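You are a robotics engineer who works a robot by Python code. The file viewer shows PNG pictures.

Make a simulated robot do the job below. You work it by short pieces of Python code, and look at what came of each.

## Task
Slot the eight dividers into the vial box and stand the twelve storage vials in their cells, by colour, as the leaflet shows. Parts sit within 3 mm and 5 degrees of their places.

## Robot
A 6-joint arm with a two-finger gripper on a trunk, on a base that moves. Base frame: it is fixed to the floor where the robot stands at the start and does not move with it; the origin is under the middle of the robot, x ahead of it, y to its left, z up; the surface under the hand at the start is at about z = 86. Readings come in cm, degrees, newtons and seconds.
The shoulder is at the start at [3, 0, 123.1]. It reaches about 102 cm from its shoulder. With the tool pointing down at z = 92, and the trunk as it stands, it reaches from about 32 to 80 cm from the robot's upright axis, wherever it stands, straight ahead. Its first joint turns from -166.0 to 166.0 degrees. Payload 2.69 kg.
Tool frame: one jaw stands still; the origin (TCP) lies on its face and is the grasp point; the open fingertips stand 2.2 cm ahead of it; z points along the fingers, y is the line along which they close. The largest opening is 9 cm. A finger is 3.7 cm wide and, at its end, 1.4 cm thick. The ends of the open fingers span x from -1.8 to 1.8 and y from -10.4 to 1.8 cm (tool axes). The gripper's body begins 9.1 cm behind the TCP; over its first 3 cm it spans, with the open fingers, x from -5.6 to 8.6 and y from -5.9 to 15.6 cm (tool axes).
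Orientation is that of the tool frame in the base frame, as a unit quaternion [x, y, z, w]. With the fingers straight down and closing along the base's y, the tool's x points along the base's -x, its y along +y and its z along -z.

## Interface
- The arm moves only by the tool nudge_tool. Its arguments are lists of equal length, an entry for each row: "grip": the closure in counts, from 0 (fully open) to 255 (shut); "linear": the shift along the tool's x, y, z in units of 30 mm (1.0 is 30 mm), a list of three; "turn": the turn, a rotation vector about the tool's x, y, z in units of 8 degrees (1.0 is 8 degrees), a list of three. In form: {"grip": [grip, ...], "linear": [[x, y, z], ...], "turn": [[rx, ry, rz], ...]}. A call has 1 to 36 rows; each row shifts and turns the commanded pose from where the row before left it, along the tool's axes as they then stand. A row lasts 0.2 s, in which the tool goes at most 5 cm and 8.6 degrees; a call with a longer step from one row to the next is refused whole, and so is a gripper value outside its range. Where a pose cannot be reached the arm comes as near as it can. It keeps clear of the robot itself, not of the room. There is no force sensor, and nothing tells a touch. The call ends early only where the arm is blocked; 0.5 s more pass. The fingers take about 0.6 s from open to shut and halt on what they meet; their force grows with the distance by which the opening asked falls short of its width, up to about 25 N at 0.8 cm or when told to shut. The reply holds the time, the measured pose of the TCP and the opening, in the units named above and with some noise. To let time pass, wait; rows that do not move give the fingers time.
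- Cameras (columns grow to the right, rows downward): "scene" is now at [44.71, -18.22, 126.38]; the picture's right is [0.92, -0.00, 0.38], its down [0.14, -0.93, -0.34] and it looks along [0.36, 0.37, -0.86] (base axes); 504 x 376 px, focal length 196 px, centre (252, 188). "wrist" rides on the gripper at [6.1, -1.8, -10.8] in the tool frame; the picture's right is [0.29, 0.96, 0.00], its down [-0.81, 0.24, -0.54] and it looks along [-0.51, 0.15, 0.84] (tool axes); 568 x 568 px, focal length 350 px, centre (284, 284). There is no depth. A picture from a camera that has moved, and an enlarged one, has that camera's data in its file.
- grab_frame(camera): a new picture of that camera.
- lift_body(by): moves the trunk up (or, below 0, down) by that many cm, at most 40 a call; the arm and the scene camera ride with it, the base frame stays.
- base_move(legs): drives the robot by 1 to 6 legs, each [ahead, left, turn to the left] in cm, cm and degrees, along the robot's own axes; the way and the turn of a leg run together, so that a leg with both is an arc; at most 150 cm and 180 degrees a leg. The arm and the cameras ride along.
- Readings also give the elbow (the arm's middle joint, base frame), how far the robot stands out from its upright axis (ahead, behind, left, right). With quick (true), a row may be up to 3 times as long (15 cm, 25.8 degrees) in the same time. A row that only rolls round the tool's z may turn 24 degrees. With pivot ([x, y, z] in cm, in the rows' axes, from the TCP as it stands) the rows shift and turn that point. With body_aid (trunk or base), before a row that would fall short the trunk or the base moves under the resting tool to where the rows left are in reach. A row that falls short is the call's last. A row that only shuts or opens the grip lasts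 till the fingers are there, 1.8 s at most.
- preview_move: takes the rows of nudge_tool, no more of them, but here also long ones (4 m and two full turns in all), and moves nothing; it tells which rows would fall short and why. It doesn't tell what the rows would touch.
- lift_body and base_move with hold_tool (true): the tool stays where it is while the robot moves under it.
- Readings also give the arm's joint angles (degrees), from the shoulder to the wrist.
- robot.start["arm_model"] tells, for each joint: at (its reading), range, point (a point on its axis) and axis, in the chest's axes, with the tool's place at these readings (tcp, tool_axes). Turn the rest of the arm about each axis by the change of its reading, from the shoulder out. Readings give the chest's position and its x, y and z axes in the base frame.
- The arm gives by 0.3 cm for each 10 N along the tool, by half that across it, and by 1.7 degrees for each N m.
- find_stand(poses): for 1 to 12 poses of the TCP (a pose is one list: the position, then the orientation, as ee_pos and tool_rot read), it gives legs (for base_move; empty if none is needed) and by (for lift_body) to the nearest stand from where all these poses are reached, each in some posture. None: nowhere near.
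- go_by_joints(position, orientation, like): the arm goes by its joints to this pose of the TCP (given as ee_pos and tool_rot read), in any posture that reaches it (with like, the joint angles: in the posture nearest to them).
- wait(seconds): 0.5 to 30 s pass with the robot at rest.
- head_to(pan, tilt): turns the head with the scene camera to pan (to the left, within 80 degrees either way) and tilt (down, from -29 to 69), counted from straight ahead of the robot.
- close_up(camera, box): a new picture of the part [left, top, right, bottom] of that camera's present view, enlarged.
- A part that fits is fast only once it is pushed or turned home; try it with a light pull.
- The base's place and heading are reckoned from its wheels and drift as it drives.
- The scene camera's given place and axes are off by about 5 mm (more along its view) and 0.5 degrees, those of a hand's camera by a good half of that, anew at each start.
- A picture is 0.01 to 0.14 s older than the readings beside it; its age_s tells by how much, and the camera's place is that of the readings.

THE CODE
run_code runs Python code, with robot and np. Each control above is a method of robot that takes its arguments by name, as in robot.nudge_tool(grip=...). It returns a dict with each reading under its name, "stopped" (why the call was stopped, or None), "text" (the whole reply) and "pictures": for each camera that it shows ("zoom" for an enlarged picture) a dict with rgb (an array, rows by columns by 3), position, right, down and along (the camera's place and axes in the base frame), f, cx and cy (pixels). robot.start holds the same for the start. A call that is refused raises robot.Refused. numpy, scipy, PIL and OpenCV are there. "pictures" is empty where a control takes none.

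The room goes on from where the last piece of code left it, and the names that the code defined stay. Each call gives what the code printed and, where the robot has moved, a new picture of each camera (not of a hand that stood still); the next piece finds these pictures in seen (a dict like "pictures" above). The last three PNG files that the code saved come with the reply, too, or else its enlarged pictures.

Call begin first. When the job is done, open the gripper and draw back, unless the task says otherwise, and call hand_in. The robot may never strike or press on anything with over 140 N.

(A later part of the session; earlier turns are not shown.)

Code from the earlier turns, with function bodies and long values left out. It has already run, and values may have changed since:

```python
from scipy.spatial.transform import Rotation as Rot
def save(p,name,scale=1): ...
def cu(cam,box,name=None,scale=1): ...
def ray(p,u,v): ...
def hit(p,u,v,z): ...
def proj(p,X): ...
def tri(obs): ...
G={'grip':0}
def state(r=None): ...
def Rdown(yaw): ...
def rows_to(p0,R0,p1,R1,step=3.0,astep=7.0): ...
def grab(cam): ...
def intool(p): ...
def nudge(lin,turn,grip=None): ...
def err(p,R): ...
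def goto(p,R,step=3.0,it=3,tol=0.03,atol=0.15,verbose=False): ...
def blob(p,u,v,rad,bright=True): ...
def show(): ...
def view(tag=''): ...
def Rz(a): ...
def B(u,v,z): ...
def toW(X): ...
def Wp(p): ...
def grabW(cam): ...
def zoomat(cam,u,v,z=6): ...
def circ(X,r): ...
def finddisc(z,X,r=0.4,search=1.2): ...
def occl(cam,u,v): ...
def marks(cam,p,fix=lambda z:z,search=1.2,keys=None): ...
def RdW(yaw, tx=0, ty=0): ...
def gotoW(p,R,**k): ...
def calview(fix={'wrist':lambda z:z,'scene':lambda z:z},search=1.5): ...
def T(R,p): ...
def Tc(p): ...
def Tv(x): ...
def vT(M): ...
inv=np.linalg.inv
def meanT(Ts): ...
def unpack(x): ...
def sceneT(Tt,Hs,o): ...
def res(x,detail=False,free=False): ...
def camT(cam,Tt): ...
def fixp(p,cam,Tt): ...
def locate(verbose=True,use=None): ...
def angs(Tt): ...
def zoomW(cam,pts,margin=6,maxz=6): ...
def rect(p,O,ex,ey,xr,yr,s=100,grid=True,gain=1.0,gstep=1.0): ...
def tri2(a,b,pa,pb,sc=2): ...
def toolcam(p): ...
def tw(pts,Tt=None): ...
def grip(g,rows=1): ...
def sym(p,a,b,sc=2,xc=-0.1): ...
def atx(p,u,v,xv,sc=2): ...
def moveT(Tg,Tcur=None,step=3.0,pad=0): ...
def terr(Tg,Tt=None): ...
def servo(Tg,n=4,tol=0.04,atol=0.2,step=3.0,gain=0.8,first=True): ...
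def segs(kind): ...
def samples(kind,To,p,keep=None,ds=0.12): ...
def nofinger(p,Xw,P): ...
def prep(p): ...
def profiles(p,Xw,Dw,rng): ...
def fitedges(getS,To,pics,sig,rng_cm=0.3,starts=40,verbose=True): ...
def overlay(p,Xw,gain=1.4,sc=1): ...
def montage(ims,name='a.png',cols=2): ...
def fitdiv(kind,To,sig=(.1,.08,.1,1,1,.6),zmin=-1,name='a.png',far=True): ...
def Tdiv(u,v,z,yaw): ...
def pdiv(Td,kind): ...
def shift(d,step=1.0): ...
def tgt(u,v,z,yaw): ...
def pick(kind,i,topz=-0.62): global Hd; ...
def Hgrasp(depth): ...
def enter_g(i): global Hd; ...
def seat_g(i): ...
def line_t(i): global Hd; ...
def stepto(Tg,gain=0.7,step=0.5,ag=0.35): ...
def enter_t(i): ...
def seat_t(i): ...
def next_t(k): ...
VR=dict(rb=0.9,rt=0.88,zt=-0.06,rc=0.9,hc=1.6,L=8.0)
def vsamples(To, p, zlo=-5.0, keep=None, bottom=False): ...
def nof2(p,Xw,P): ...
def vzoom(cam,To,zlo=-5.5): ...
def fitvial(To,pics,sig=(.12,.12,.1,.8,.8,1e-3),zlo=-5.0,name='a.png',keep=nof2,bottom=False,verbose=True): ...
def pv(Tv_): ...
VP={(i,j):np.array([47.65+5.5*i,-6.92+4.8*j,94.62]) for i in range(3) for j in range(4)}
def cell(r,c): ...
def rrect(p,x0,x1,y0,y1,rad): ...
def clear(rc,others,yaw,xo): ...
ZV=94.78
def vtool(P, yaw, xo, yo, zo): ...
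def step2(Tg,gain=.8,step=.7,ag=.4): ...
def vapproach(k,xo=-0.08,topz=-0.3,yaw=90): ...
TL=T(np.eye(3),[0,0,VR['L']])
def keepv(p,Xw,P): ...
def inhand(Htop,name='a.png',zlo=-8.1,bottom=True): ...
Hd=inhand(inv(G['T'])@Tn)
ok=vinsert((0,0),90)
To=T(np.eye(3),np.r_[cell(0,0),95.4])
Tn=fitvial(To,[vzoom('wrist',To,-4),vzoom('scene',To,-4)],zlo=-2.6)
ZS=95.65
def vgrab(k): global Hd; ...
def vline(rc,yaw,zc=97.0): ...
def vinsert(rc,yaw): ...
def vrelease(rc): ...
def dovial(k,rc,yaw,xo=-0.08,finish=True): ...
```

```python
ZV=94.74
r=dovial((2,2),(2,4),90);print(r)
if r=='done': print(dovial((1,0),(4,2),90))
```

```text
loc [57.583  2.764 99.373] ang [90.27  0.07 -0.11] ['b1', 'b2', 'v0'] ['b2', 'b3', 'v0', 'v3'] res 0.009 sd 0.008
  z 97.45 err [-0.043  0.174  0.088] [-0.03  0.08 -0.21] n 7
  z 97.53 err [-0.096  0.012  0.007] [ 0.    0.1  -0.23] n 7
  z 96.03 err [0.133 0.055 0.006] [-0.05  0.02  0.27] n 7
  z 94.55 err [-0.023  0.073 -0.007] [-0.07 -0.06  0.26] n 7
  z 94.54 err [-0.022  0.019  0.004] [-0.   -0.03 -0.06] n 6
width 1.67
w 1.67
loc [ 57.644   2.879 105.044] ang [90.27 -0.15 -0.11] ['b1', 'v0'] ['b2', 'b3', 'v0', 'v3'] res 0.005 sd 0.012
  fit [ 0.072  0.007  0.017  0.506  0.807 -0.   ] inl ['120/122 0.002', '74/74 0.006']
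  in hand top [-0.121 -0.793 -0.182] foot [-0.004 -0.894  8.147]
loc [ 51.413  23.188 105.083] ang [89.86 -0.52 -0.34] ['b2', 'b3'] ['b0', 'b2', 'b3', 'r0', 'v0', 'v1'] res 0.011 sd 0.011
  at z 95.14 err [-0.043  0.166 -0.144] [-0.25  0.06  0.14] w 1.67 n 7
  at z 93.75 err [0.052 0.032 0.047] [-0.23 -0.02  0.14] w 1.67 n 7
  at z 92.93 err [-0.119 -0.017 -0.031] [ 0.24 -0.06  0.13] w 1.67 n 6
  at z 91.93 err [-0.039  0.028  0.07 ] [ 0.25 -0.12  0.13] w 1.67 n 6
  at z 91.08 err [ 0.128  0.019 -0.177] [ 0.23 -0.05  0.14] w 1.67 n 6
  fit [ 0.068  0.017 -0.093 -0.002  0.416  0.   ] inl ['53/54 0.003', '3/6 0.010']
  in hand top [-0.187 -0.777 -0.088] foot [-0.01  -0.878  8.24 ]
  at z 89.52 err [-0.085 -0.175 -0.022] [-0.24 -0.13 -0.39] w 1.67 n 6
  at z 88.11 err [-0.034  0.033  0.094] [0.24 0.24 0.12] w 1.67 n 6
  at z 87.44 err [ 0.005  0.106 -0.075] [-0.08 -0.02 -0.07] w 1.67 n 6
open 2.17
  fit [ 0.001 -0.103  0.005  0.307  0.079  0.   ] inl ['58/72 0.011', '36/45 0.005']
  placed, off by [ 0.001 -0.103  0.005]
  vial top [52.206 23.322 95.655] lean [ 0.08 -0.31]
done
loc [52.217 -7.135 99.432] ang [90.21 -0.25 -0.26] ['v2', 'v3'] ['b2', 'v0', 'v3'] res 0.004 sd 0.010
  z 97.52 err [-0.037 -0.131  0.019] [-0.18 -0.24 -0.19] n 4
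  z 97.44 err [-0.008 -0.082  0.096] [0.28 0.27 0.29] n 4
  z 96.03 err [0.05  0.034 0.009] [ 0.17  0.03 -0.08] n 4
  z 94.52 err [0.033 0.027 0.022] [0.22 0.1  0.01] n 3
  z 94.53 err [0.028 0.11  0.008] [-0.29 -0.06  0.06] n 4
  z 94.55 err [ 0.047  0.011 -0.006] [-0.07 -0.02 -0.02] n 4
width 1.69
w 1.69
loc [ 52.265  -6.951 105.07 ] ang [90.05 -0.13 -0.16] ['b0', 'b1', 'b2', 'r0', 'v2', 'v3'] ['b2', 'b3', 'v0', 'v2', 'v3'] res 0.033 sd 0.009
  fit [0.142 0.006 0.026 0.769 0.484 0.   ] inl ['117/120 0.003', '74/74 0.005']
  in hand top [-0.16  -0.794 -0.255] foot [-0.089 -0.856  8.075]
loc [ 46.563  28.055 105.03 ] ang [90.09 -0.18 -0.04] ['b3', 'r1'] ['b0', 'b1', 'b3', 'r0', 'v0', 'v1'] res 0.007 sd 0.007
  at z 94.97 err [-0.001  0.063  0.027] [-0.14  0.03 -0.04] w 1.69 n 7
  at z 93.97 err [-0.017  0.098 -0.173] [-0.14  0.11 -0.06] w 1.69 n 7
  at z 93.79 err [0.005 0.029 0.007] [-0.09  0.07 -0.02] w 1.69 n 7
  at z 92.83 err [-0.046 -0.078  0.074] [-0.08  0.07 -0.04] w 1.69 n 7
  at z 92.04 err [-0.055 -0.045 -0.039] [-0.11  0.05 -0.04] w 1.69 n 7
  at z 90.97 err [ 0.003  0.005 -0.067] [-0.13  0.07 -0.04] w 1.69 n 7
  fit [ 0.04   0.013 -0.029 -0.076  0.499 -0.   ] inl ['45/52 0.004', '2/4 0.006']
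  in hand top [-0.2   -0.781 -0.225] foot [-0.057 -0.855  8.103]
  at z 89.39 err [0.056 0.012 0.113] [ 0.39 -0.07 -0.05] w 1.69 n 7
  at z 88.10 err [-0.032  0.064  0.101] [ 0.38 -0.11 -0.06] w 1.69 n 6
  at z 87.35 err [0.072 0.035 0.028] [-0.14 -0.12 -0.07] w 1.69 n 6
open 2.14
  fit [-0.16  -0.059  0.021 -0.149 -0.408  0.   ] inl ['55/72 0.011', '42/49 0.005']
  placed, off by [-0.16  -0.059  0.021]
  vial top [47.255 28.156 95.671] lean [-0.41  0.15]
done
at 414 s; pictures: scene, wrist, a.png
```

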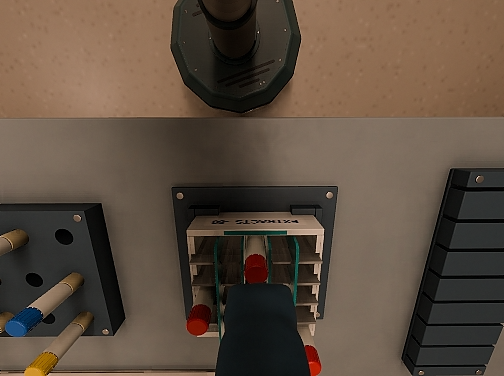

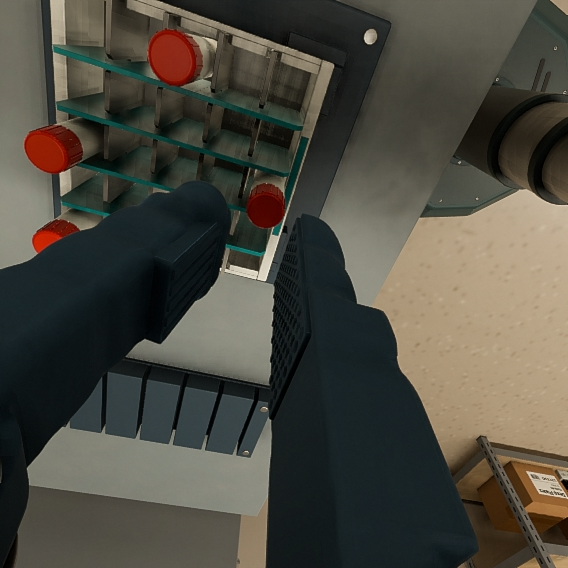

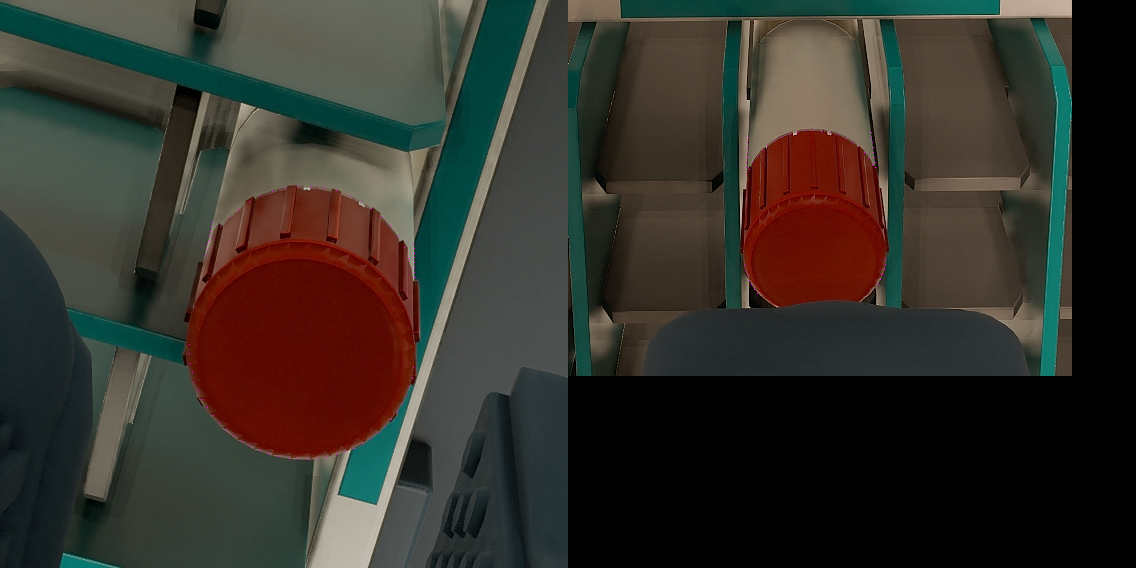

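```python
print(dovial((2,3),(1,3),45,finish=False))
u,v=cell(1,3)
for z in (92.9,92.0,90.9,90.0):
    ok,e=stepto(tgt(u,v,z,45),gain=.6)
    if not ok or e[2]<-0.35: break
save(G['wrist'],'a.png',1.5)
```

```text
loc [57.503  7.427 99.367] ang [89.86 -0.31 -0.07] ['b1', 'b2', 'v0'] ['b2', 'b3', 'v0', 'v1', 'v3'] res 0.008 sd 0.008
  z 97.60 err [-0.09   0.023 -0.056] [ 0.04 -0.25  0.15] n 8
  z 96.06 err [-0.003  0.091 -0.02 ] [-0.04  0.13 -0.34] n 7
  z 94.50 err [ 0.056 -0.048  0.042] [-0.09  0.04  0.18] n 6
  z 94.54 err [0.064 0.017 0.003] [-0.05  0.09  0.15] n 6
width 1.68
w 1.68
loc [ 57.854   7.264 104.989] ang [89.86 -0.05 -0.09] ['b1', 'v0', 'v1'] ['b2', 'b3', 'v0', 'v1', 'v3'] res 0.008 sd 0.011
  fit [-0.084  0.002  0.018  0.63  -0.108 -0.   ] inl ['114/121 0.003', '73/73 0.006']
  in hand top [-0.077 -0.797 -0.277] foot [-0.092 -0.88   8.053]
loc [ 53.816  26.644 104.985] ang [44.98 -0.37  0.43] ['b0', 'b2', 'r0', 'r1'] ['b0', 'b1', 'b3', 'v0', 'v1', 'v3'] res 0.014 sd 0.007
  at z 96.37 err [-0.117  0.024  0.03 ] [-0.22  0.02 -0.06] w 1.68 n 10
  at z 95.07 err [ 0.097 -0.034 -0.068] [-0.22  0.08 -0.07] w 1.68 n 10
  at z 94.03 err [-0.038  0.065 -0.227] [-0.23  0.06 -0.07] w 1.68 n 10
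lined up
  at z 92.80 err [0.028 0.142 0.103] [ 0.47  0.03 -0.06] w 1.68 n 10
  at z 92.03 err [ 0.04   0.049 -0.032] [ 0.29  0.12 -0.07] w 1.68 n 10
  at z 90.90 err [-0.077  0.083 -0.004] [ 0.08  0.2  -0.07] w 1.68 n 9
  at z 90.10 err [-0.024  0.083 -0.104] [ 0.06  0.12 -0.07] w 1.68 n 8
at 432 s; pictures: scene, wrist, a.png
```

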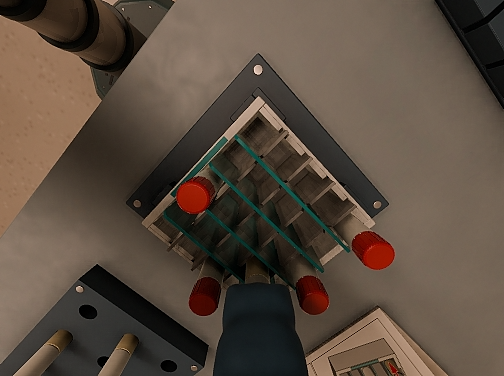

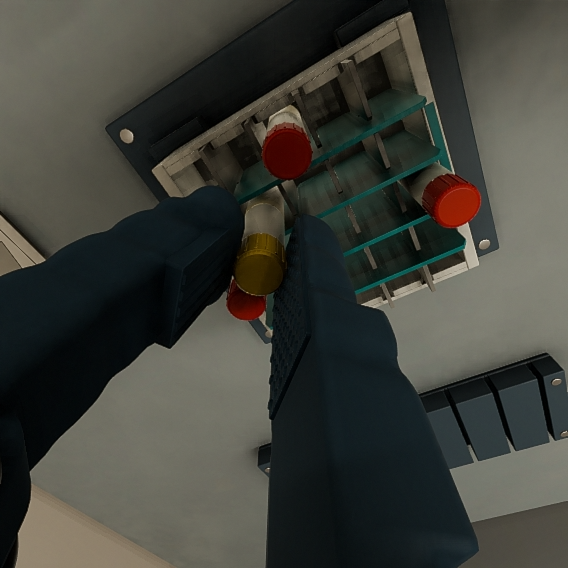

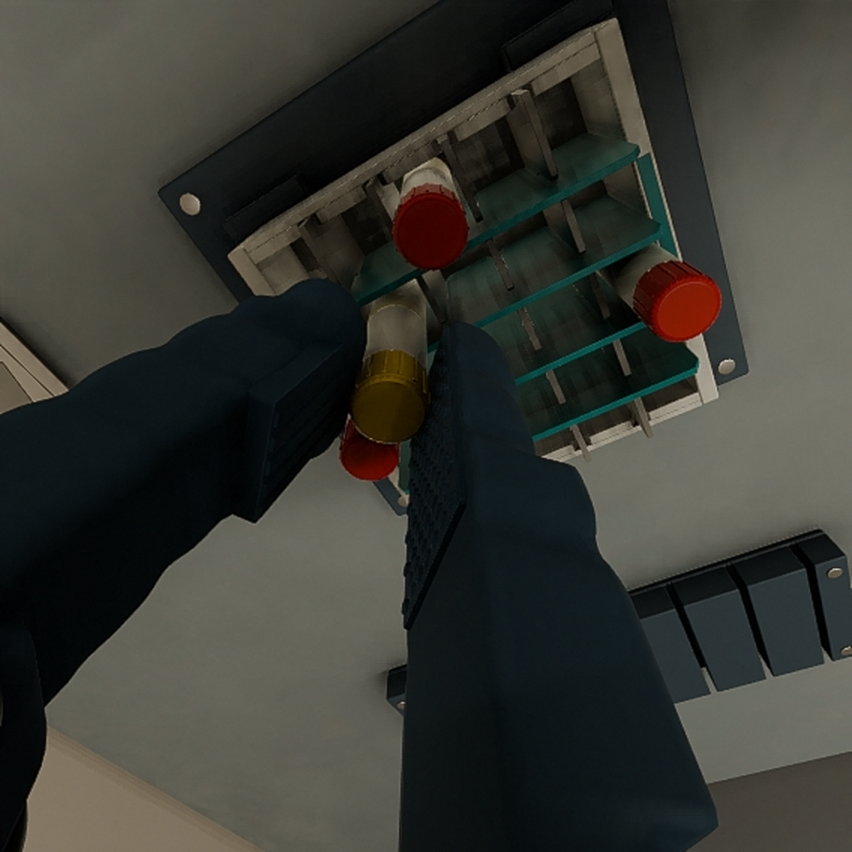

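```python
def vfinish(rc,yaw,zs=(88.9,88.0)):
    u,v=cell(*rc);zl=max(ZS-VR['L']+0.05,95.45-Hd[2,3])
    for z in tuple(zs)+(zl,):
        ok,e=stepto(tgt(u,v,z,yaw),gain=.6)
        if not ok or e[2]<-0.35 or G['w']<1.5: print('blocked');return
    return vrelease(rc)
ok=vfinish((1,3),45)
if ok: print(dovial((2,1),(0,4),135,xo=-0.15))
```

```text
at z 88.90 err [0.083 0.001 0.002] [ 0.09  0.08 -0.06] w 1.68 n 6
  at z 87.95 err [-0.025 -0.056  0.048] [ 0.08  0.09 -0.05] w 1.68 n 6
  at z 87.48 err [-0.035 -0.087 -0.08 ] [-0.27 -0.31 -0.03] w 1.68 n 6
open 2.19
  fit [ 0.02   0.145  0.014 -0.04   0.066 -0.   ] inl ['61/72 0.007', '42/45 0.004']
  placed, off by [0.02  0.145 0.014]
  vial top [54.62  25.965 95.664] lean [0.07 0.04]
loc [57.719 -2.312 99.305] ang [89.77 -0.17 -0.01] ['b1', 'b2', 'v1', 'v2', 'v3'] ['b2', 'v0', 'v1', 'v3'] res 0.008 sd 0.008
  z 97.66 err [ 0.047  0.038 -0.116] [ 0.14 -0.15  0.32] n 8
  z 95.96 err [-0.068 -0.095  0.085] [ 0.12 -0.26 -0.18] n 7
  z 94.45 err [0.085 0.017 0.091] [ 0.06 -0.24 -0.16] n 7
  z 94.65 err [ 0.086 -0.061 -0.108] [ 0.1   0.21 -0.18] n 6
  z 94.50 err [-0.021 -0.015  0.039] [ 0.03  0.22 -0.18] n 7
width 1.67
w 1.67
loc [ 57.71   -2.332 105.065] ang [89.86  0.11 -0.07] ['b1', 'b2', 'v2', 'v3'] ['b2', 'b3', 'v0', 'v1', 'v3'] res 0.008 sd 0.009
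  fit [0.01  0.005 0.025 0.669 0.272 0.   ] inl ['118/121 0.003', '74/74 0.005']
  in hand top [-0.168 -0.794 -0.248] foot [-0.128 -0.872  8.081]
loc [ 56.502  23.003 105.086] ang [135.26  -0.82  -0.29] ['b1', 'b2', 'b3', 'r0', 'v0'] ['b0', 'b2', 'b3', 'r0', 'r1', 'v0', 'v1'] res 0.012 sd 0.011
  at z 96.34 err [-0.049 -0.015  0.064] [-0.43  0.02  0.25] w 1.67 n 11
  at z 95.15 err [-0.049  0.237 -0.146] [ 0.23 -0.01  0.17] w 1.67 n 12
  at z 93.79 err [ 0.054 -0.02   0.013] [ 0.21 -0.04 -0.19] w 1.67 n 10
  at z 92.87 err [ 0.033 -0.063  0.032] [-0.12  0.13 -0.26] w 1.67 n 10
  at z 92.07 err [-0.001  0.018 -0.07 ] [-0.18  0.2  -0.21] w 1.67 n 10
  at z 90.87 err [ 0.025 -0.032  0.028] [-0.17  0.18 -0.2 ] w 1.67 n 10
  fit [ 0.051  0.022 -0.038 -0.238  0.744  0.   ] inl ['52/53 0.003', '2/2 0.003']
  in hand top [-0.219 -0.773 -0.21 ] foot [-0.071 -0.884  8.118]
  at z 89.53 err [-0.076  0.009 -0.034] [-0.05 -0.15  0.16] w 1.67 n 10
  at z 88.31 err [ 0.047  0.012 -0.109] [-0.06 -0.05  0.14] w 1.67 n 7
  at z 87.34 err [-0.007  0.035  0.028] [-0.06 -0.15  0.15] w 1.67 n 7
open 2.16
  fit [ 0.032 -0.096  0.008 -0.109 -0.114  0.   ] inl ['58/72 0.007', '34/40 0.004']
  placed, off by [ 0.032 -0.096  0.008]
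  vial top [57.027 23.329 95.658] lean [-0.11  0.11]
done
at 465 s; pictures: scene, wrist, a.png
```

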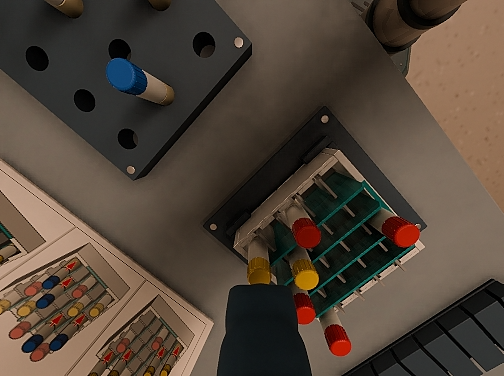

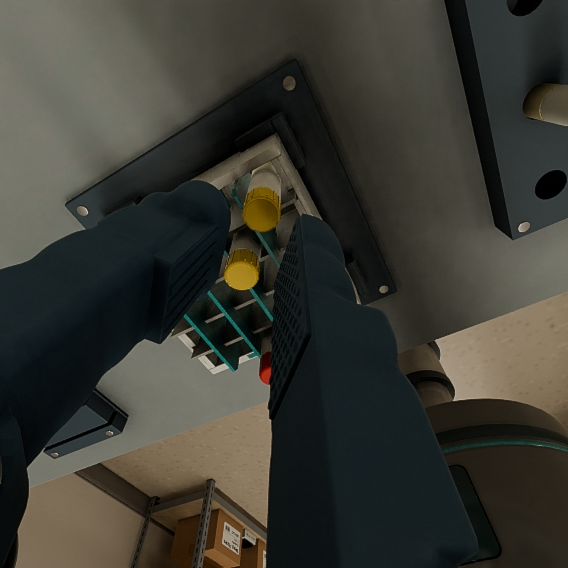

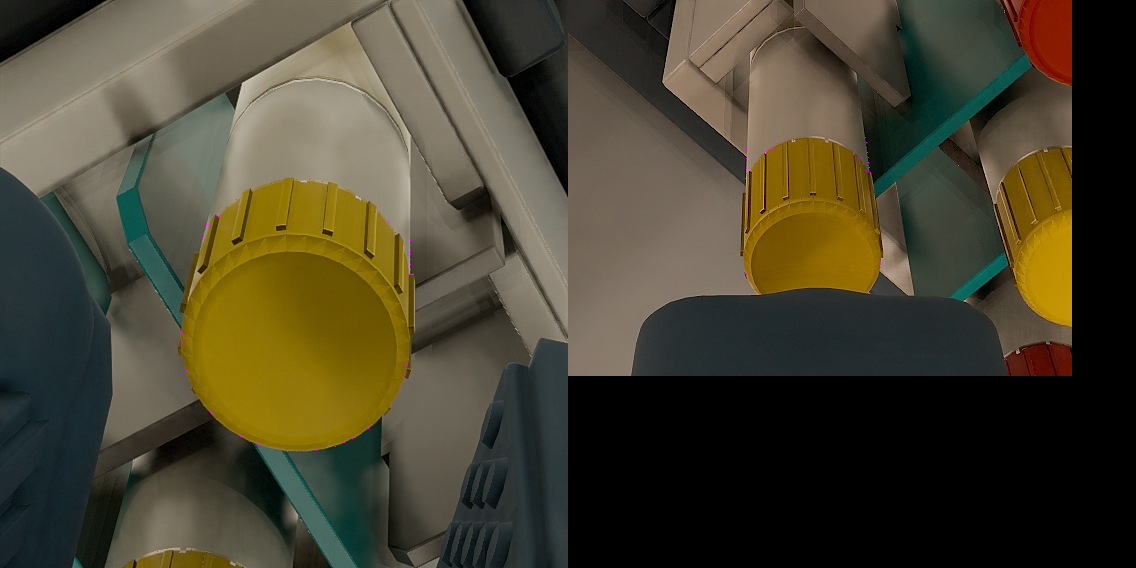

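```python
r=dovial((2,0),(3,1),45,xo=0.0);print(r)
if r=='done': print(dovial((1,1),(4,0),135,xo=0.0))
```

```text
loc [57.384 -6.966 99.143] ang [90.23 -0.19 -0.32] ['b1', 'b2', 'v1', 'v2', 'v3'] ['b2', 'v0', 'v1', 'v2', 'v3'] res 0.035 sd 0.009
  z 97.77 err [-0.185  0.025 -0.234] [0.1  0.06 0.09] n 8
  z 97.54 err [-0.025 -0.029 -0.001] [0.08 0.13 0.09] n 8
  z 96.10 err [ 0.017  0.016 -0.059] [0.08 0.1  0.1 ] n 6
  z 94.49 err [-0.039  0.063  0.052] [0.12 0.18 0.09] n 6
  z 94.56 err [ 0.071 -0.022 -0.016] [0.13 0.19 0.1 ] n 6
width 1.67
w 1.67
loc [ 57.595  -6.855 105.189] ang [89.91  0.11  0.06] ['b1', 'b2', 'v1', 'v2', 'v3'] ['b2', 'b3', 'v0', 'v1', 'v2', 'v3'] res 0.011 sd 0.008
  fit [ 0.138  0.006  0.021  0.735  0.958 -0.   ] inl ['119/122 0.002', '76/76 0.004']
  in hand top [-0.139 -0.794 -0.129] foot [ 0.    -0.861  8.2  ]
loc [ 49.005  30.747 105.205] ang [45.38 -0.56 -0.77] ['b0', 'b2', 'r0', 'r1'] ['b0', 'b1', 'b3', 'r0', 'v0', 'v1', 'v3'] res 0.005 sd 0.006
  at z 96.41 err [-0.04  -0.05  -0.007] [ 0.07 -0.38  0.08] w 1.67 n 11
  at z 95.06 err [-0.003 -0.002 -0.059] [0.01 0.34 0.09] w 1.67 n 10
  at z 93.75 err [ 0.032 -0.201  0.046] [-0.34 -0.06  0.18] w 1.67 n 9
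  at z 93.78 err [-0.027 -0.06   0.02 ] [-0.36 -0.04  0.12] w 1.67 n 9
  at z 93.04 err [-0.139  0.176 -0.137] [ 0.37 -0.12 -0.4 ] w 1.67 n 9
  at z 92.05 err [ 0.108 -0.042 -0.047] [0.   0.18 0.12] w 1.67 n 8
  at z 90.94 err [-0.066 -0.104 -0.036] [0.04 0.21 0.11] w 1.67 n 8
  fit [ 0.05   0.018 -0.045 -0.21   0.628  0.   ] inl ['52/54 0.003', '6/6 0.005']
  in hand top [-0.189 -0.776 -0.082] foot [ 0.042 -0.874  8.244]
  at z 89.39 err [-0.146 -0.134  0.11 ] [-0.    0.12  0.14] w 1.67 n 7
  at z 88.20 err [-0.175  0.054 -0.004] [-0.02  0.17  0.17] w 1.67 n 7
  at z 87.35 err [0.111 0.036 0.021] [-0.    0.07 -0.39] w 1.67 n 6
open 2.14
  fit [-0.156  0.019 -0.004  0.393 -0.017  0.   ] inl ['56/72 0.007', '51/56 0.007']
  placed, off by [-0.156  0.019 -0.004]
  vial top [49.654 30.629 95.646] lean [-0.02 -0.39]
done
loc [52.146 -2.068 99.001] ang [89.83 -0.25 -0.44] ['b1', 'b2', 'r0', 'v3'] ['b2', 'b3', 'v0', 'v1', 'v2', 'v3'] res 0.013 sd 0.005
  z 97.77 err [ 0.064 -0.035 -0.229] [-0.14 -0.2   0.3 ] n 8
  z 96.06 err [-0.14   0.074 -0.025] [-0.14 -0.23  0.32] n 7
  z 94.64 err [ 0.103 -0.085 -0.101] [ 0.28 -0.13 -0.21] n 7
  z 94.41 err [0.092 0.05  0.127] [ 0.26  0.11 -0.16] n 7
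  z 94.57 err [-0.029 -0.019 -0.03 ] [ 0.26  0.1  -0.15] n 7
width 1.67
w 1.67
loc [ 52.276  -2.054 105.175] ang [90.15  0.01  0.15] ['b0', 'b1', 'r0', 'r1', 'v3'] ['b2', 'b3', 'v0', 'v1', 'v2', 'v3'] res 0.032 sd 0.011
  fit [0.089 0.002 0.034 0.495 0.207 0.   ] inl ['119/121 0.002', '73/73 0.006']
  in hand top [-0.008 -0.797 -0.247] foot [ 0.022 -0.9    8.082]
loc [ 46.783  32.569 105.134] ang [134.88  -0.52  -0.05] ['b3'] ['b0', 'b2', 'b3', 'r0', 'r1', 'v0', 'v1'] res 0.004 sd 0.008
  at z 95.04 err [ 0.018  0.055 -0.039] [-0.    0.    0.13] w 1.67 n 8
  at z 93.73 err [-0.014 -0.092  0.073] [-0.    0.1   0.14] w 1.67 n 7
  at z 93.77 err [-0.036 -0.045  0.033] [-0.01  0.08  0.14] w 1.67 n 8
  at z 92.91 err [ 0.054  0.033 -0.007] [-0.01  0.09  0.14] w 1.67 n 7
  at z 92.04 err [-0.104  0.033 -0.044] [-0.    0.05  0.15] w 1.67 n 7
  at z 90.90 err [-0.045  0.003  0.   ] [ 0.03 -0.08 -0.35] w 1.67 n 7
  fit [ 0.052  0.018 -0.063 -0.19   0.829  0.   ] inl ['52/54 0.005', '4/4 0.006']
  in hand top [-0.06  -0.78  -0.184] foot [ 0.091 -0.91   8.144]
  at z 89.51 err [-0.041 -0.028 -0.012] [ 0.04 -0.08 -0.13] w 1.67 n 5
  at z 88.22 err [ 0.004 -0.058 -0.023] [ 0.01 -0.13 -0.13] w 1.67 n 3
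  at z 87.43 err [-0.025  0.019 -0.061] [-0.   -0.14 -0.15] w 1.67 n 3
open 2.16
  fit [-0.067 -0.037  0.01   0.012 -0.042  0.   ] inl ['59/72 0.008', '36/43 0.008']
  placed, off by [-0.067 -0.037  0.01 ]
  vial top [47.348 32.968 95.66 ] lean [-0.04 -0.01]
done
at 520 s; pictures: scene, wrist, a.png
```

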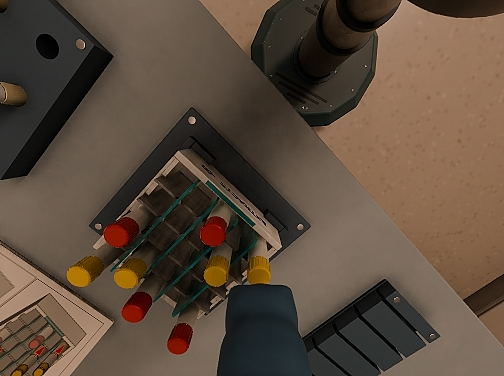

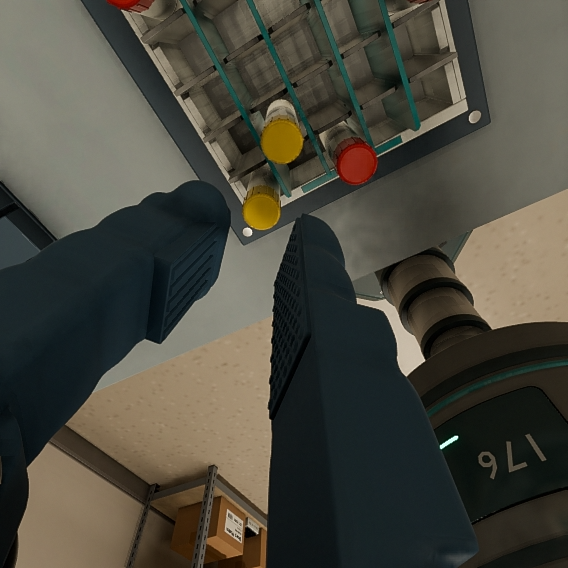

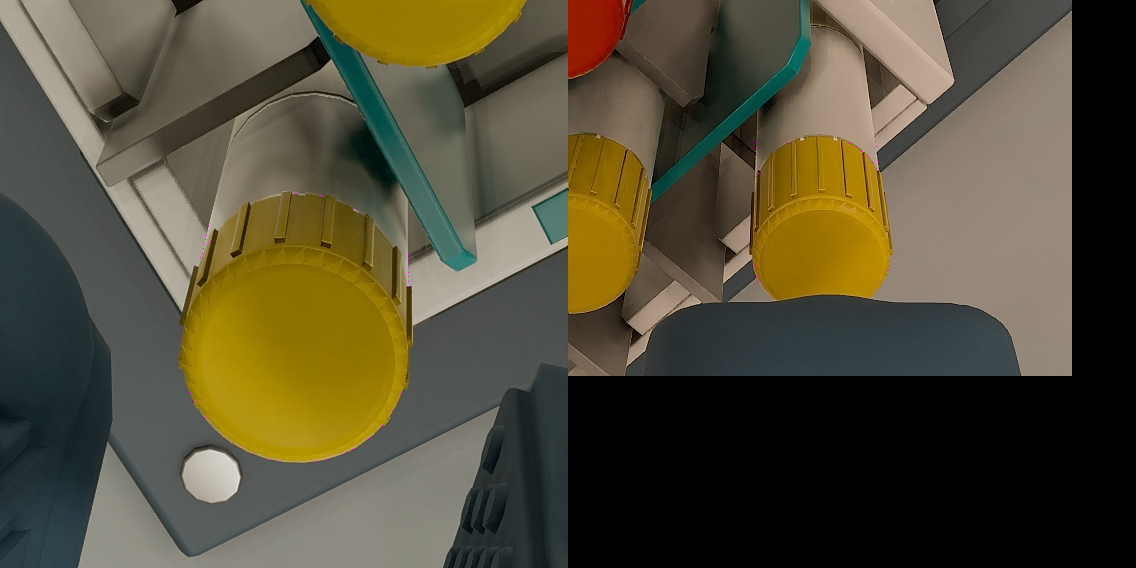

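```python
print(dovial((1,3),(1,1),0,xo=-0.8,finish=False))
H2=inhand(Hd@TL)
PL={(0,0):(57.05,33.01),(0,2):(56.97,28.30),(2,4):(52.21,23.32),(4,2):(47.26,28.16),(1,3):(54.62,25.96),(0,4):(57.03,23.33),(3,1):(49.65,30.63),(4,0):(47.35,32.97)}
def room(rc,yaw):
    Tg=inv(tgt(*cell(*rc),87.4,yaw))
    for k,p in PL.items():
        q=tw([p[0],p[1],ZS],Tg)[0]
        a,b=rrect(q[:2],-1.9,1.82,0,1.75,.3)-.93,rrect(q[:2],-1.9,1.82,-4.3,-1.7,.3)-.93
        if min(a,b)<1.5: print(k,q,'fixed %.2f moving %.2f'%(a,b))
room((1,1),0)
```

```text
loc [51.981  6.733 99.108] ang [89.64 -0.27 -0.34] ['r1', 'v0', 'v1'] ['b2', 'b3', 'v0', 'v2', 'v3'] res 0.008 sd 0.005
  z 97.66 err [-0.086  0.118 -0.124] [-0.18  0.15 -0.2 ] n 8
  z 96.15 err [ 0.122  0.073 -0.108] [-0.12  0.18 -0.21] n 7
  z 94.35 err [-0.061 -0.021  0.192] [ 0.05 -0.06  0.03] n 6
  z 94.52 err [ 0.143 -0.063  0.02 ] [ 0.06 -0.    0.05] n 6
  z 94.58 err [ 0.032 -0.05  -0.035] [ 0.06 -0.01  0.04] n 6
width 1.68
w 1.68
loc [ 52.282   6.61  105.165] ang [89.96 -0.13  0.01] ['b1', 'r1', 'v0', 'v1'] ['b0', 'b2', 'b3', 'v0', 'v2', 'v3'] res 0.013 sd 0.007
  fit [ 0.057  0.002  0.031  0.19   0.356 -0.   ] inl ['104/125 0.003', '73/73 0.005']
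  in hand top [-0.872 -0.797 -0.181] foot [-0.82  -0.944  8.148]
loc [ 53.672  31.507 105.164] ang [-0.22 -0.82 -0.34] ['b0'] ['b0', 'b1', 'b2', 'b3', 'r0', 'v0'] res 0.009 sd 0.011
  at z 94.98 err [0.044 0.061 0.019] [ 0.17 -0.03  0.12] w 1.68 n 6
  at z 94.01 err [-0.052  0.056 -0.211] [ 0.18 -0.16  0.13] w 1.68 n 5
lined up
  fit [ 0.014  0.025 -0.011 -0.12   0.056 -0.   ] inl ['109/125 0.004', '72/72 0.006']
  in hand top [-0.886 -0.773 -0.169] foot [-0.827 -0.937  8.159]
(0, 0) [-3.321  1.601 -0.043] fixed 0.50 moving 2.76
(0, 2) [-3.242 -3.108 -0.127] fixed 2.55 moving 0.41
(1, 3) [-0.892 -5.448 -0.182] fixed 4.52 moving 0.22
at 536 s; pictures: scene, wrist, a.png
```

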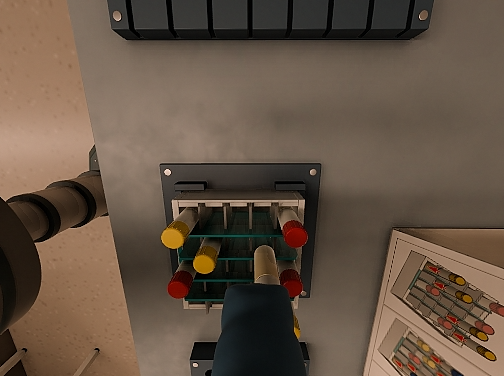

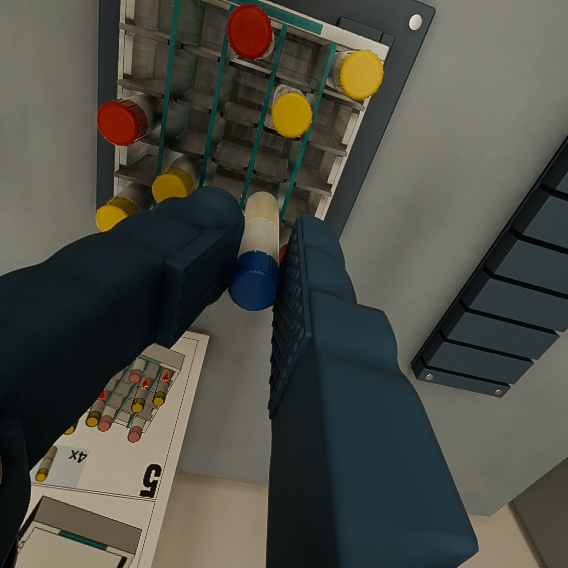

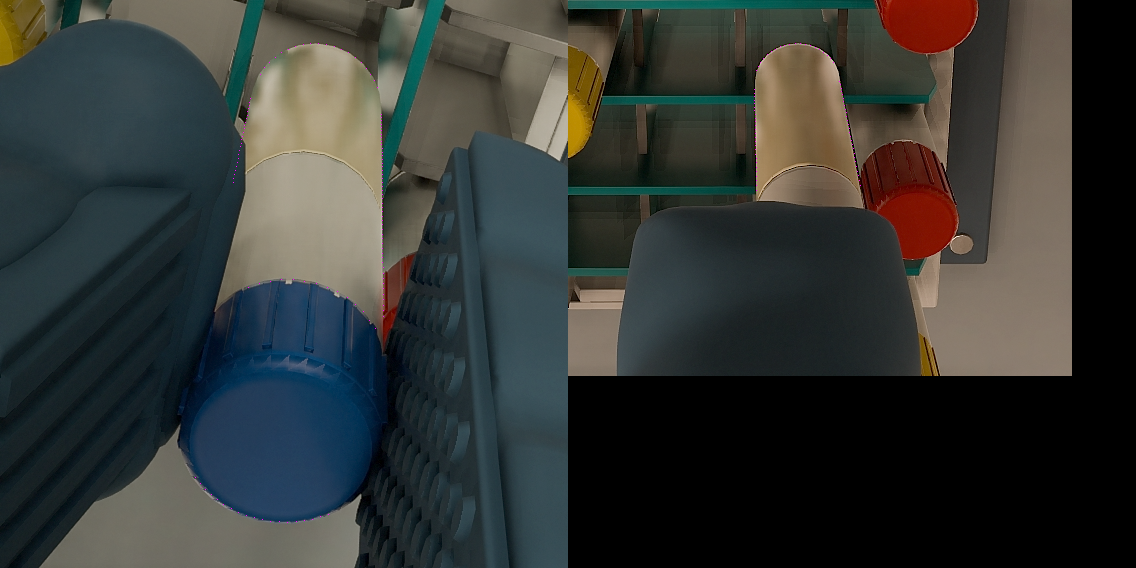

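```python
def vrelease(rc,g=193):
    print('open',grip(g,3))
    shift(G['T'][:3,1]*0.1); shift([0,0,3.0],.5); shift([0,0,2.3],2); locate(False)
    To=T(np.eye(3),np.r_[cell(*rc),ZS])
    Tn=fitvial(To,[vzoom('wrist',To,-4),vzoom('scene',To,-4)],zlo=-2.6);print('  placed, off by',Tn[:3,3]-To[:3,3]);pv(Tn)
    PL[rc]=tuple(Tn[:2,3])
    return True
def vtight(rc,yaw):
    u,v=cell(*rc)
    for z in (92.9,92.0,90.9,89.8,89.0,88.3,87.65):
        ok,e=stepto(tgt(u,v,z,yaw),gain=.6)
        if not ok or e[2]<-0.35 or G['w']<1.5: print('blocked');return
        if z==90.9:
            H2=inhand(Hd@TL,zlo=-5,bottom=False,name=None)
            if abs((H2@TL)[2,3]-(Hd@TL)[2,3])>0.15: print('slipped');return
    save(G['wrist'],'b.png')
    return vrelease(rc,196)
print(vtight((1,1),0))
```

```text
at z 92.80 err [-0.067  0.063  0.097] [-0.38  0.35  0.14] w 1.68 n 4
  at z 91.86 err [-0.064  0.041  0.14 ] [ 0.05  0.27 -0.33] w 1.68 n 3
  at z 90.93 err [ 0.088 -0.055 -0.026] [-0.01  0.2  -0.15] w 1.68 n 3
  fit [ 0.075  0.032 -0.08  -0.188  0.871  0.   ] inl ['55/56 0.001', '3/3 0.002']
  in hand top [-0.947 -0.767 -0.1  ] foot [-0.768 -0.941  8.226]
  at z 89.78 err [-0.035 -0.038  0.02 ] [-0.04  0.18 -0.15] w 1.68 n 3
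  at z 89.06 err [-0.05  -0.095 -0.064] [-0.02 -0.17 -0.13] w 1.68 n 3
  at z 88.31 err [ 0.03  -0.058 -0.007] [ 0.   -0.36 -0.14] w 1.68 n 3
  at z 87.68 err [ 0.08   0.013 -0.029] [-0.01 -0.    0.38] w 1.68 n 3
open 2.08
  fit [-0.057 -0.08  -0.024  0.176 -0.152  0.   ] inl ['56/72 0.010', '51/55 0.005']
  placed, off by [-0.057 -0.08  -0.024]
  vial top [54.543 30.53  95.626] lean [-0.15 -0.18]
True
at 545 s; pictures: scene, wrist, b.png, a.png
```

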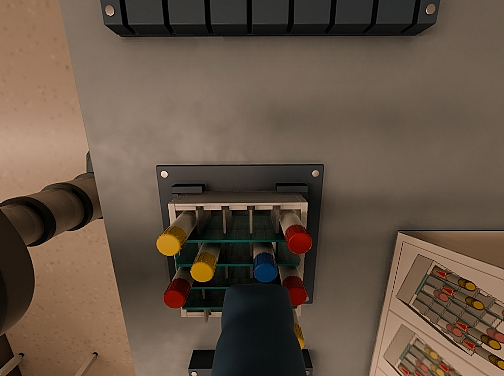

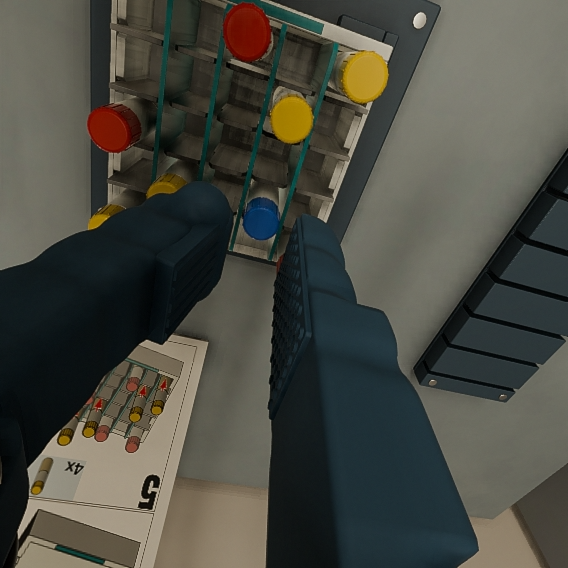

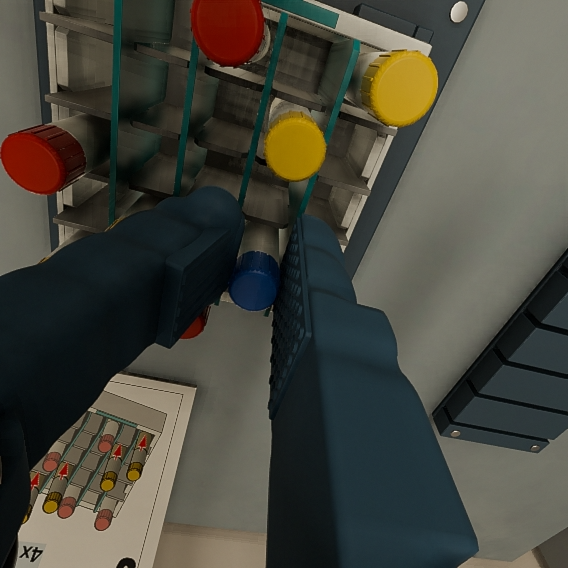

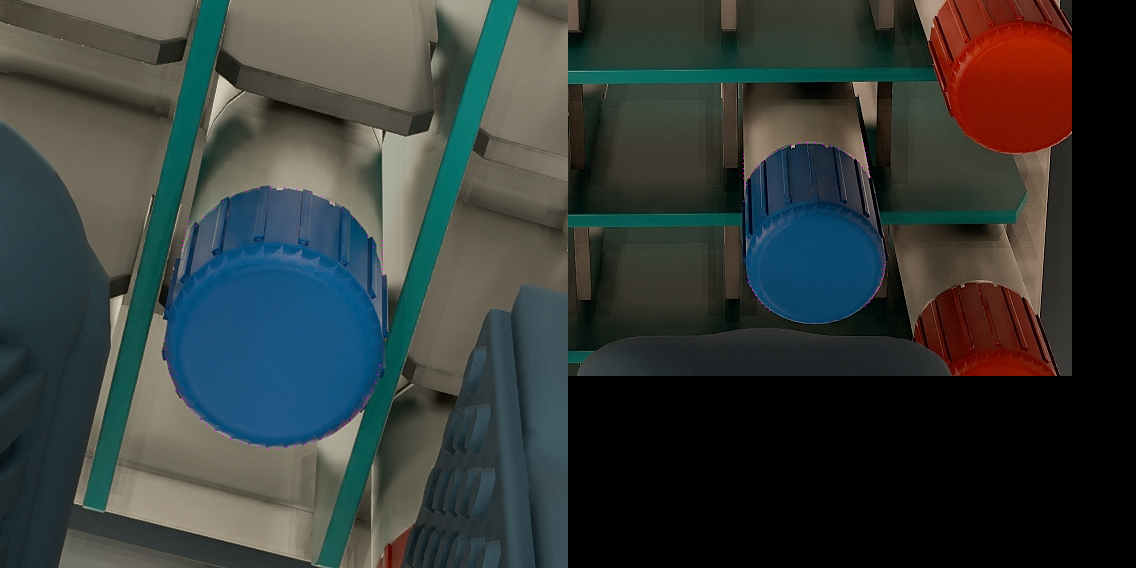

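```python
r=dovial((0,2),(2,0),90,xo=0.78,finish=False);print(r)
room((2,0),90)
```

```text
loc [46.49   3.442 99.319] ang [90.18 -0.23 -0.18] ['b0', 'b3', 'r0', 'v0', 'v1'] ['b2', 'b3', 'v0', 'v2', 'v3'] res 0.015 sd 0.006
  z 97.47 err [-0.115 -0.092  0.072] [ 0.16 -0.29 -0.2 ] n 9
  z 96.03 err [-0.04  -0.038  0.005] [ 0.11  0.13 -0.21] n 6
  z 94.52 err [ 0.048 -0.065  0.025] [ 0.09  0.1  -0.2 ] n 6
  z 94.51 err [0.115 0.034 0.034] [0.09 0.08 0.3 ] n 6
  z 94.58 err [-0.021  0.002 -0.041] [0.1  0.08 0.29] n 6
width 1.69
w 1.69
loc [ 46.961   3.507 105.386] ang [90.   -0.06  0.06] ['b0', 'r0', 'r1', 'v1'] ['b2', 'b3', 'v0', 'v1', 'v2', 'v3'] res 0.014 sd 0.008
  fit [ 0.036  0.     0.012  0.96  -0.188 -0.   ] inl ['120/124 0.003', '77/77 0.004']
  in hand top [ 0.81  -0.8   -0.159] foot [ 0.783 -0.834  8.171]
loc [ 51.349  33.784 104.966] ang [90.01 -0.08  0.08] ['b0', 'b1'] ['b0', 'b1', 'b3', 'r0', 'r1', 'v0', 'v1'] res 0.004 sd 0.007
  at z 95.15 err [-0.04  -0.05  -0.151] [-0.09  0.11 -0.02] w 1.69 n 8
  at z 93.72 err [ 0.231 -0.101  0.082] [-0.11  0.14 -0.04] w 1.69 n 6
  at z 93.81 err [ 0.026 -0.086 -0.007] [-0.13  0.16 -0.02] w 1.69 n 7
  at z 93.76 err [-0.047  0.014  0.035] [-0.13  0.14 -0.03] w 1.69 n 7
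lined up
(0, 0) [ 0.805 -5.645 -0.1  ] fixed 4.71 moving 0.41
(3, 1) [ 3.185  1.755 -0.061] fixed 0.46 moving 2.88
(4, 0) [ 0.845  4.055 -0.059] fixed 1.38 moving 4.83
(1, 1) [ 3.285 -3.138 -0.081] fixed 2.63 moving 0.54
at 563 s; pictures: scene, wrist, a.png
```

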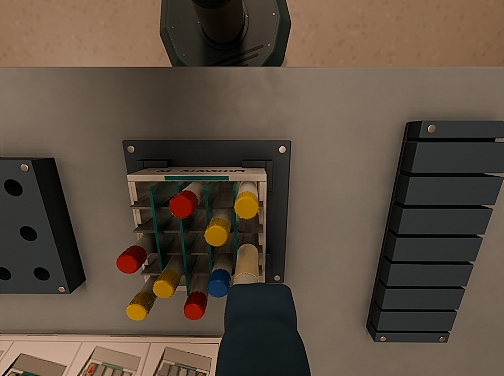

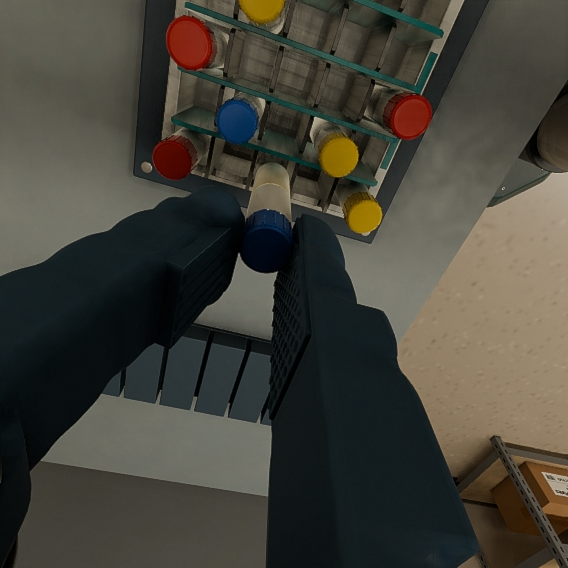

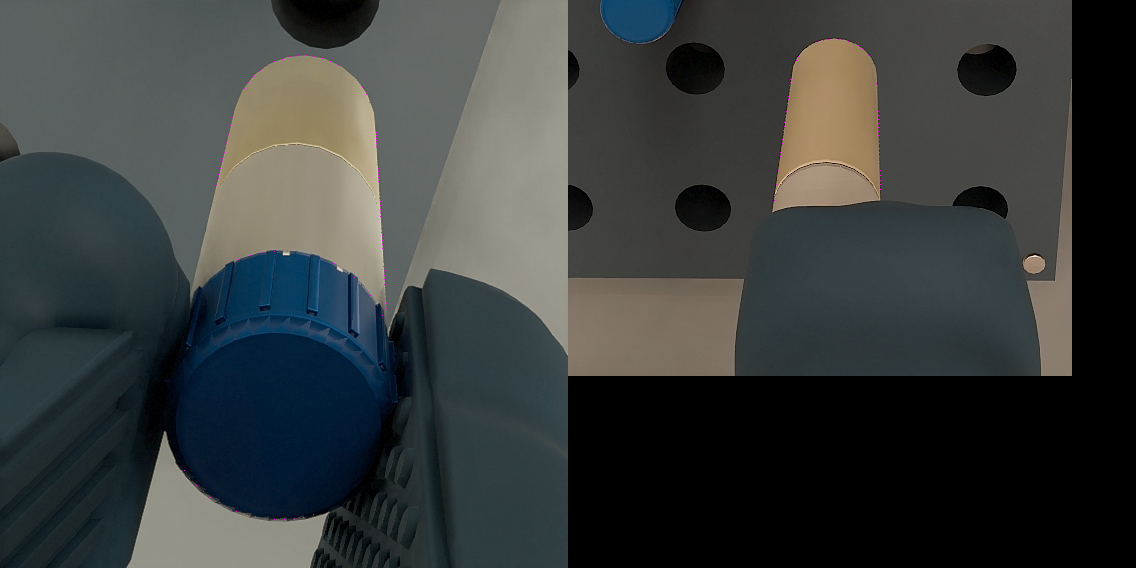

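```python
ok=vtight((2,0),90)
if ok:
    print(dovial((0,1),(3,3),135,xo=-0.03,finish=False)); room((3,3),135)
```

```text
at z 92.99 err [ 0.092  0.188 -0.093] [ 0.17 -0.28  0.01] w 1.69 n 5
  at z 91.99 err [-0.092  0.024  0.009] [ 0.15 -0.26 -0.01] w 1.69 n 5
  at z 91.00 err [-0.018  0.008 -0.102] [ 0.13  0.12 -0.01] w 1.69 n 4
  fit [ 0.007  0.011  0.018 -0.181  0.137  0.   ] inl ['50/55 0.003', '4/6 0.009']
  in hand top [ 0.803 -0.789 -0.177] foot [ 0.796 -0.85   8.152]
  at z 89.66 err [-0.061  0.173  0.144] [0.16 0.12 0.  ] w 1.69 n 4
  at z 89.11 err [ 0.048  0.078 -0.111] [ 0.18  0.1  -0.01] w 1.69 n 4
  at z 88.24 err [-0.009 -0.067  0.059] [ 0.15  0.13 -0.02] w 1.69 n 3
  at z 87.65 err [ 0.102 -0.015 -0.   ] [-0.31  0.01  0.  ] w 1.69 n 2
open 2.11
  fit [-0.036  0.017 -0.025  0.633  1.201 -0.   ] inl ['61/72 0.013', '51/58 0.010']
  placed, off by [-0.036  0.017 -0.025]
  vial top [52.169 33.022 95.625] lean [ 1.2  -0.63]
loc [46.388 -1.987 99.486] ang [89.99 -0.39 -0.23] ['b0', 'b3', 'r0', 'v0', 'v3'] ['b2', 'b3', 'v0', 'v1', 'v2', 'v3'] res 0.011 sd 0.006
  z 97.46 err [-0.064  0.006  0.084] [ 0.06 -0.4   0.04] n 10
  z 96.05 err [-0.131  0.09  -0.011] [ 0.01 -0.02  0.07] n 7
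  z 94.60 err [ 0.065  0.019 -0.058] [0.03 0.01 0.05] n 6
  z 94.49 err [ 0.063 -0.027  0.048] [0.06 0.05 0.03] n 7
width 1.68
w 1.68
loc [ 46.671  -2.108 105.223] ang [90.   -0.06  0.01] ['b0', 'b3', 'r0', 'r1', 'v3'] ['b2', 'b3', 'v0', 'v1', 'v2', 'v3'] res 0.008 sd 0.007
  fit [ 0.074  0.004  0.081  0.231  0.283 -0.   ] inl ['120/121 0.002', '72/72 0.006']
  in hand top [-0.098 -0.795 -0.319] foot [-0.056 -0.935  8.009]
loc [ 49.137  25.027 104.563] ang [134.74  -0.95  -0.33] ['b1', 'b3', 'v0'] ['b0', 'b2', 'b3', 'r0', 'r1', 'v0', 'v1'] res 0.009 sd 0.009
  at z 95.12 err [-0.094  0.036 -0.125] [ 0.25  0.24 -0.21] w 1.68 n 10
  at z 93.81 err [-0.087 -0.137 -0.013] [ 0.25  0.26 -0.22] w 1.68 n 10
  at z 93.81 err [ 0.056 -0.112 -0.007] [-0.15 -0.1  -0.23] w 1.68 n 10
  at z 93.80 err [ 0.041 -0.052  0.   ] [-0.12 -0.11 -0.21] w 1.68 n 10
lined up
(2, 4) [ 3.368 -0.725 -0.255] fixed 0.88 moving 1.01
(4, 2) [-3.555 -0.648 -0.22 ] fixed 0.94 moving 1.15
(1, 3) [ 3.205 -4.296 -0.315] fixed 3.66 moving 0.48
(3, 1) [-3.612 -4.084 -0.277] fixed 3.59 moving 0.78
at 590 s; pictures: scene, wrist, b.png, a.png
```

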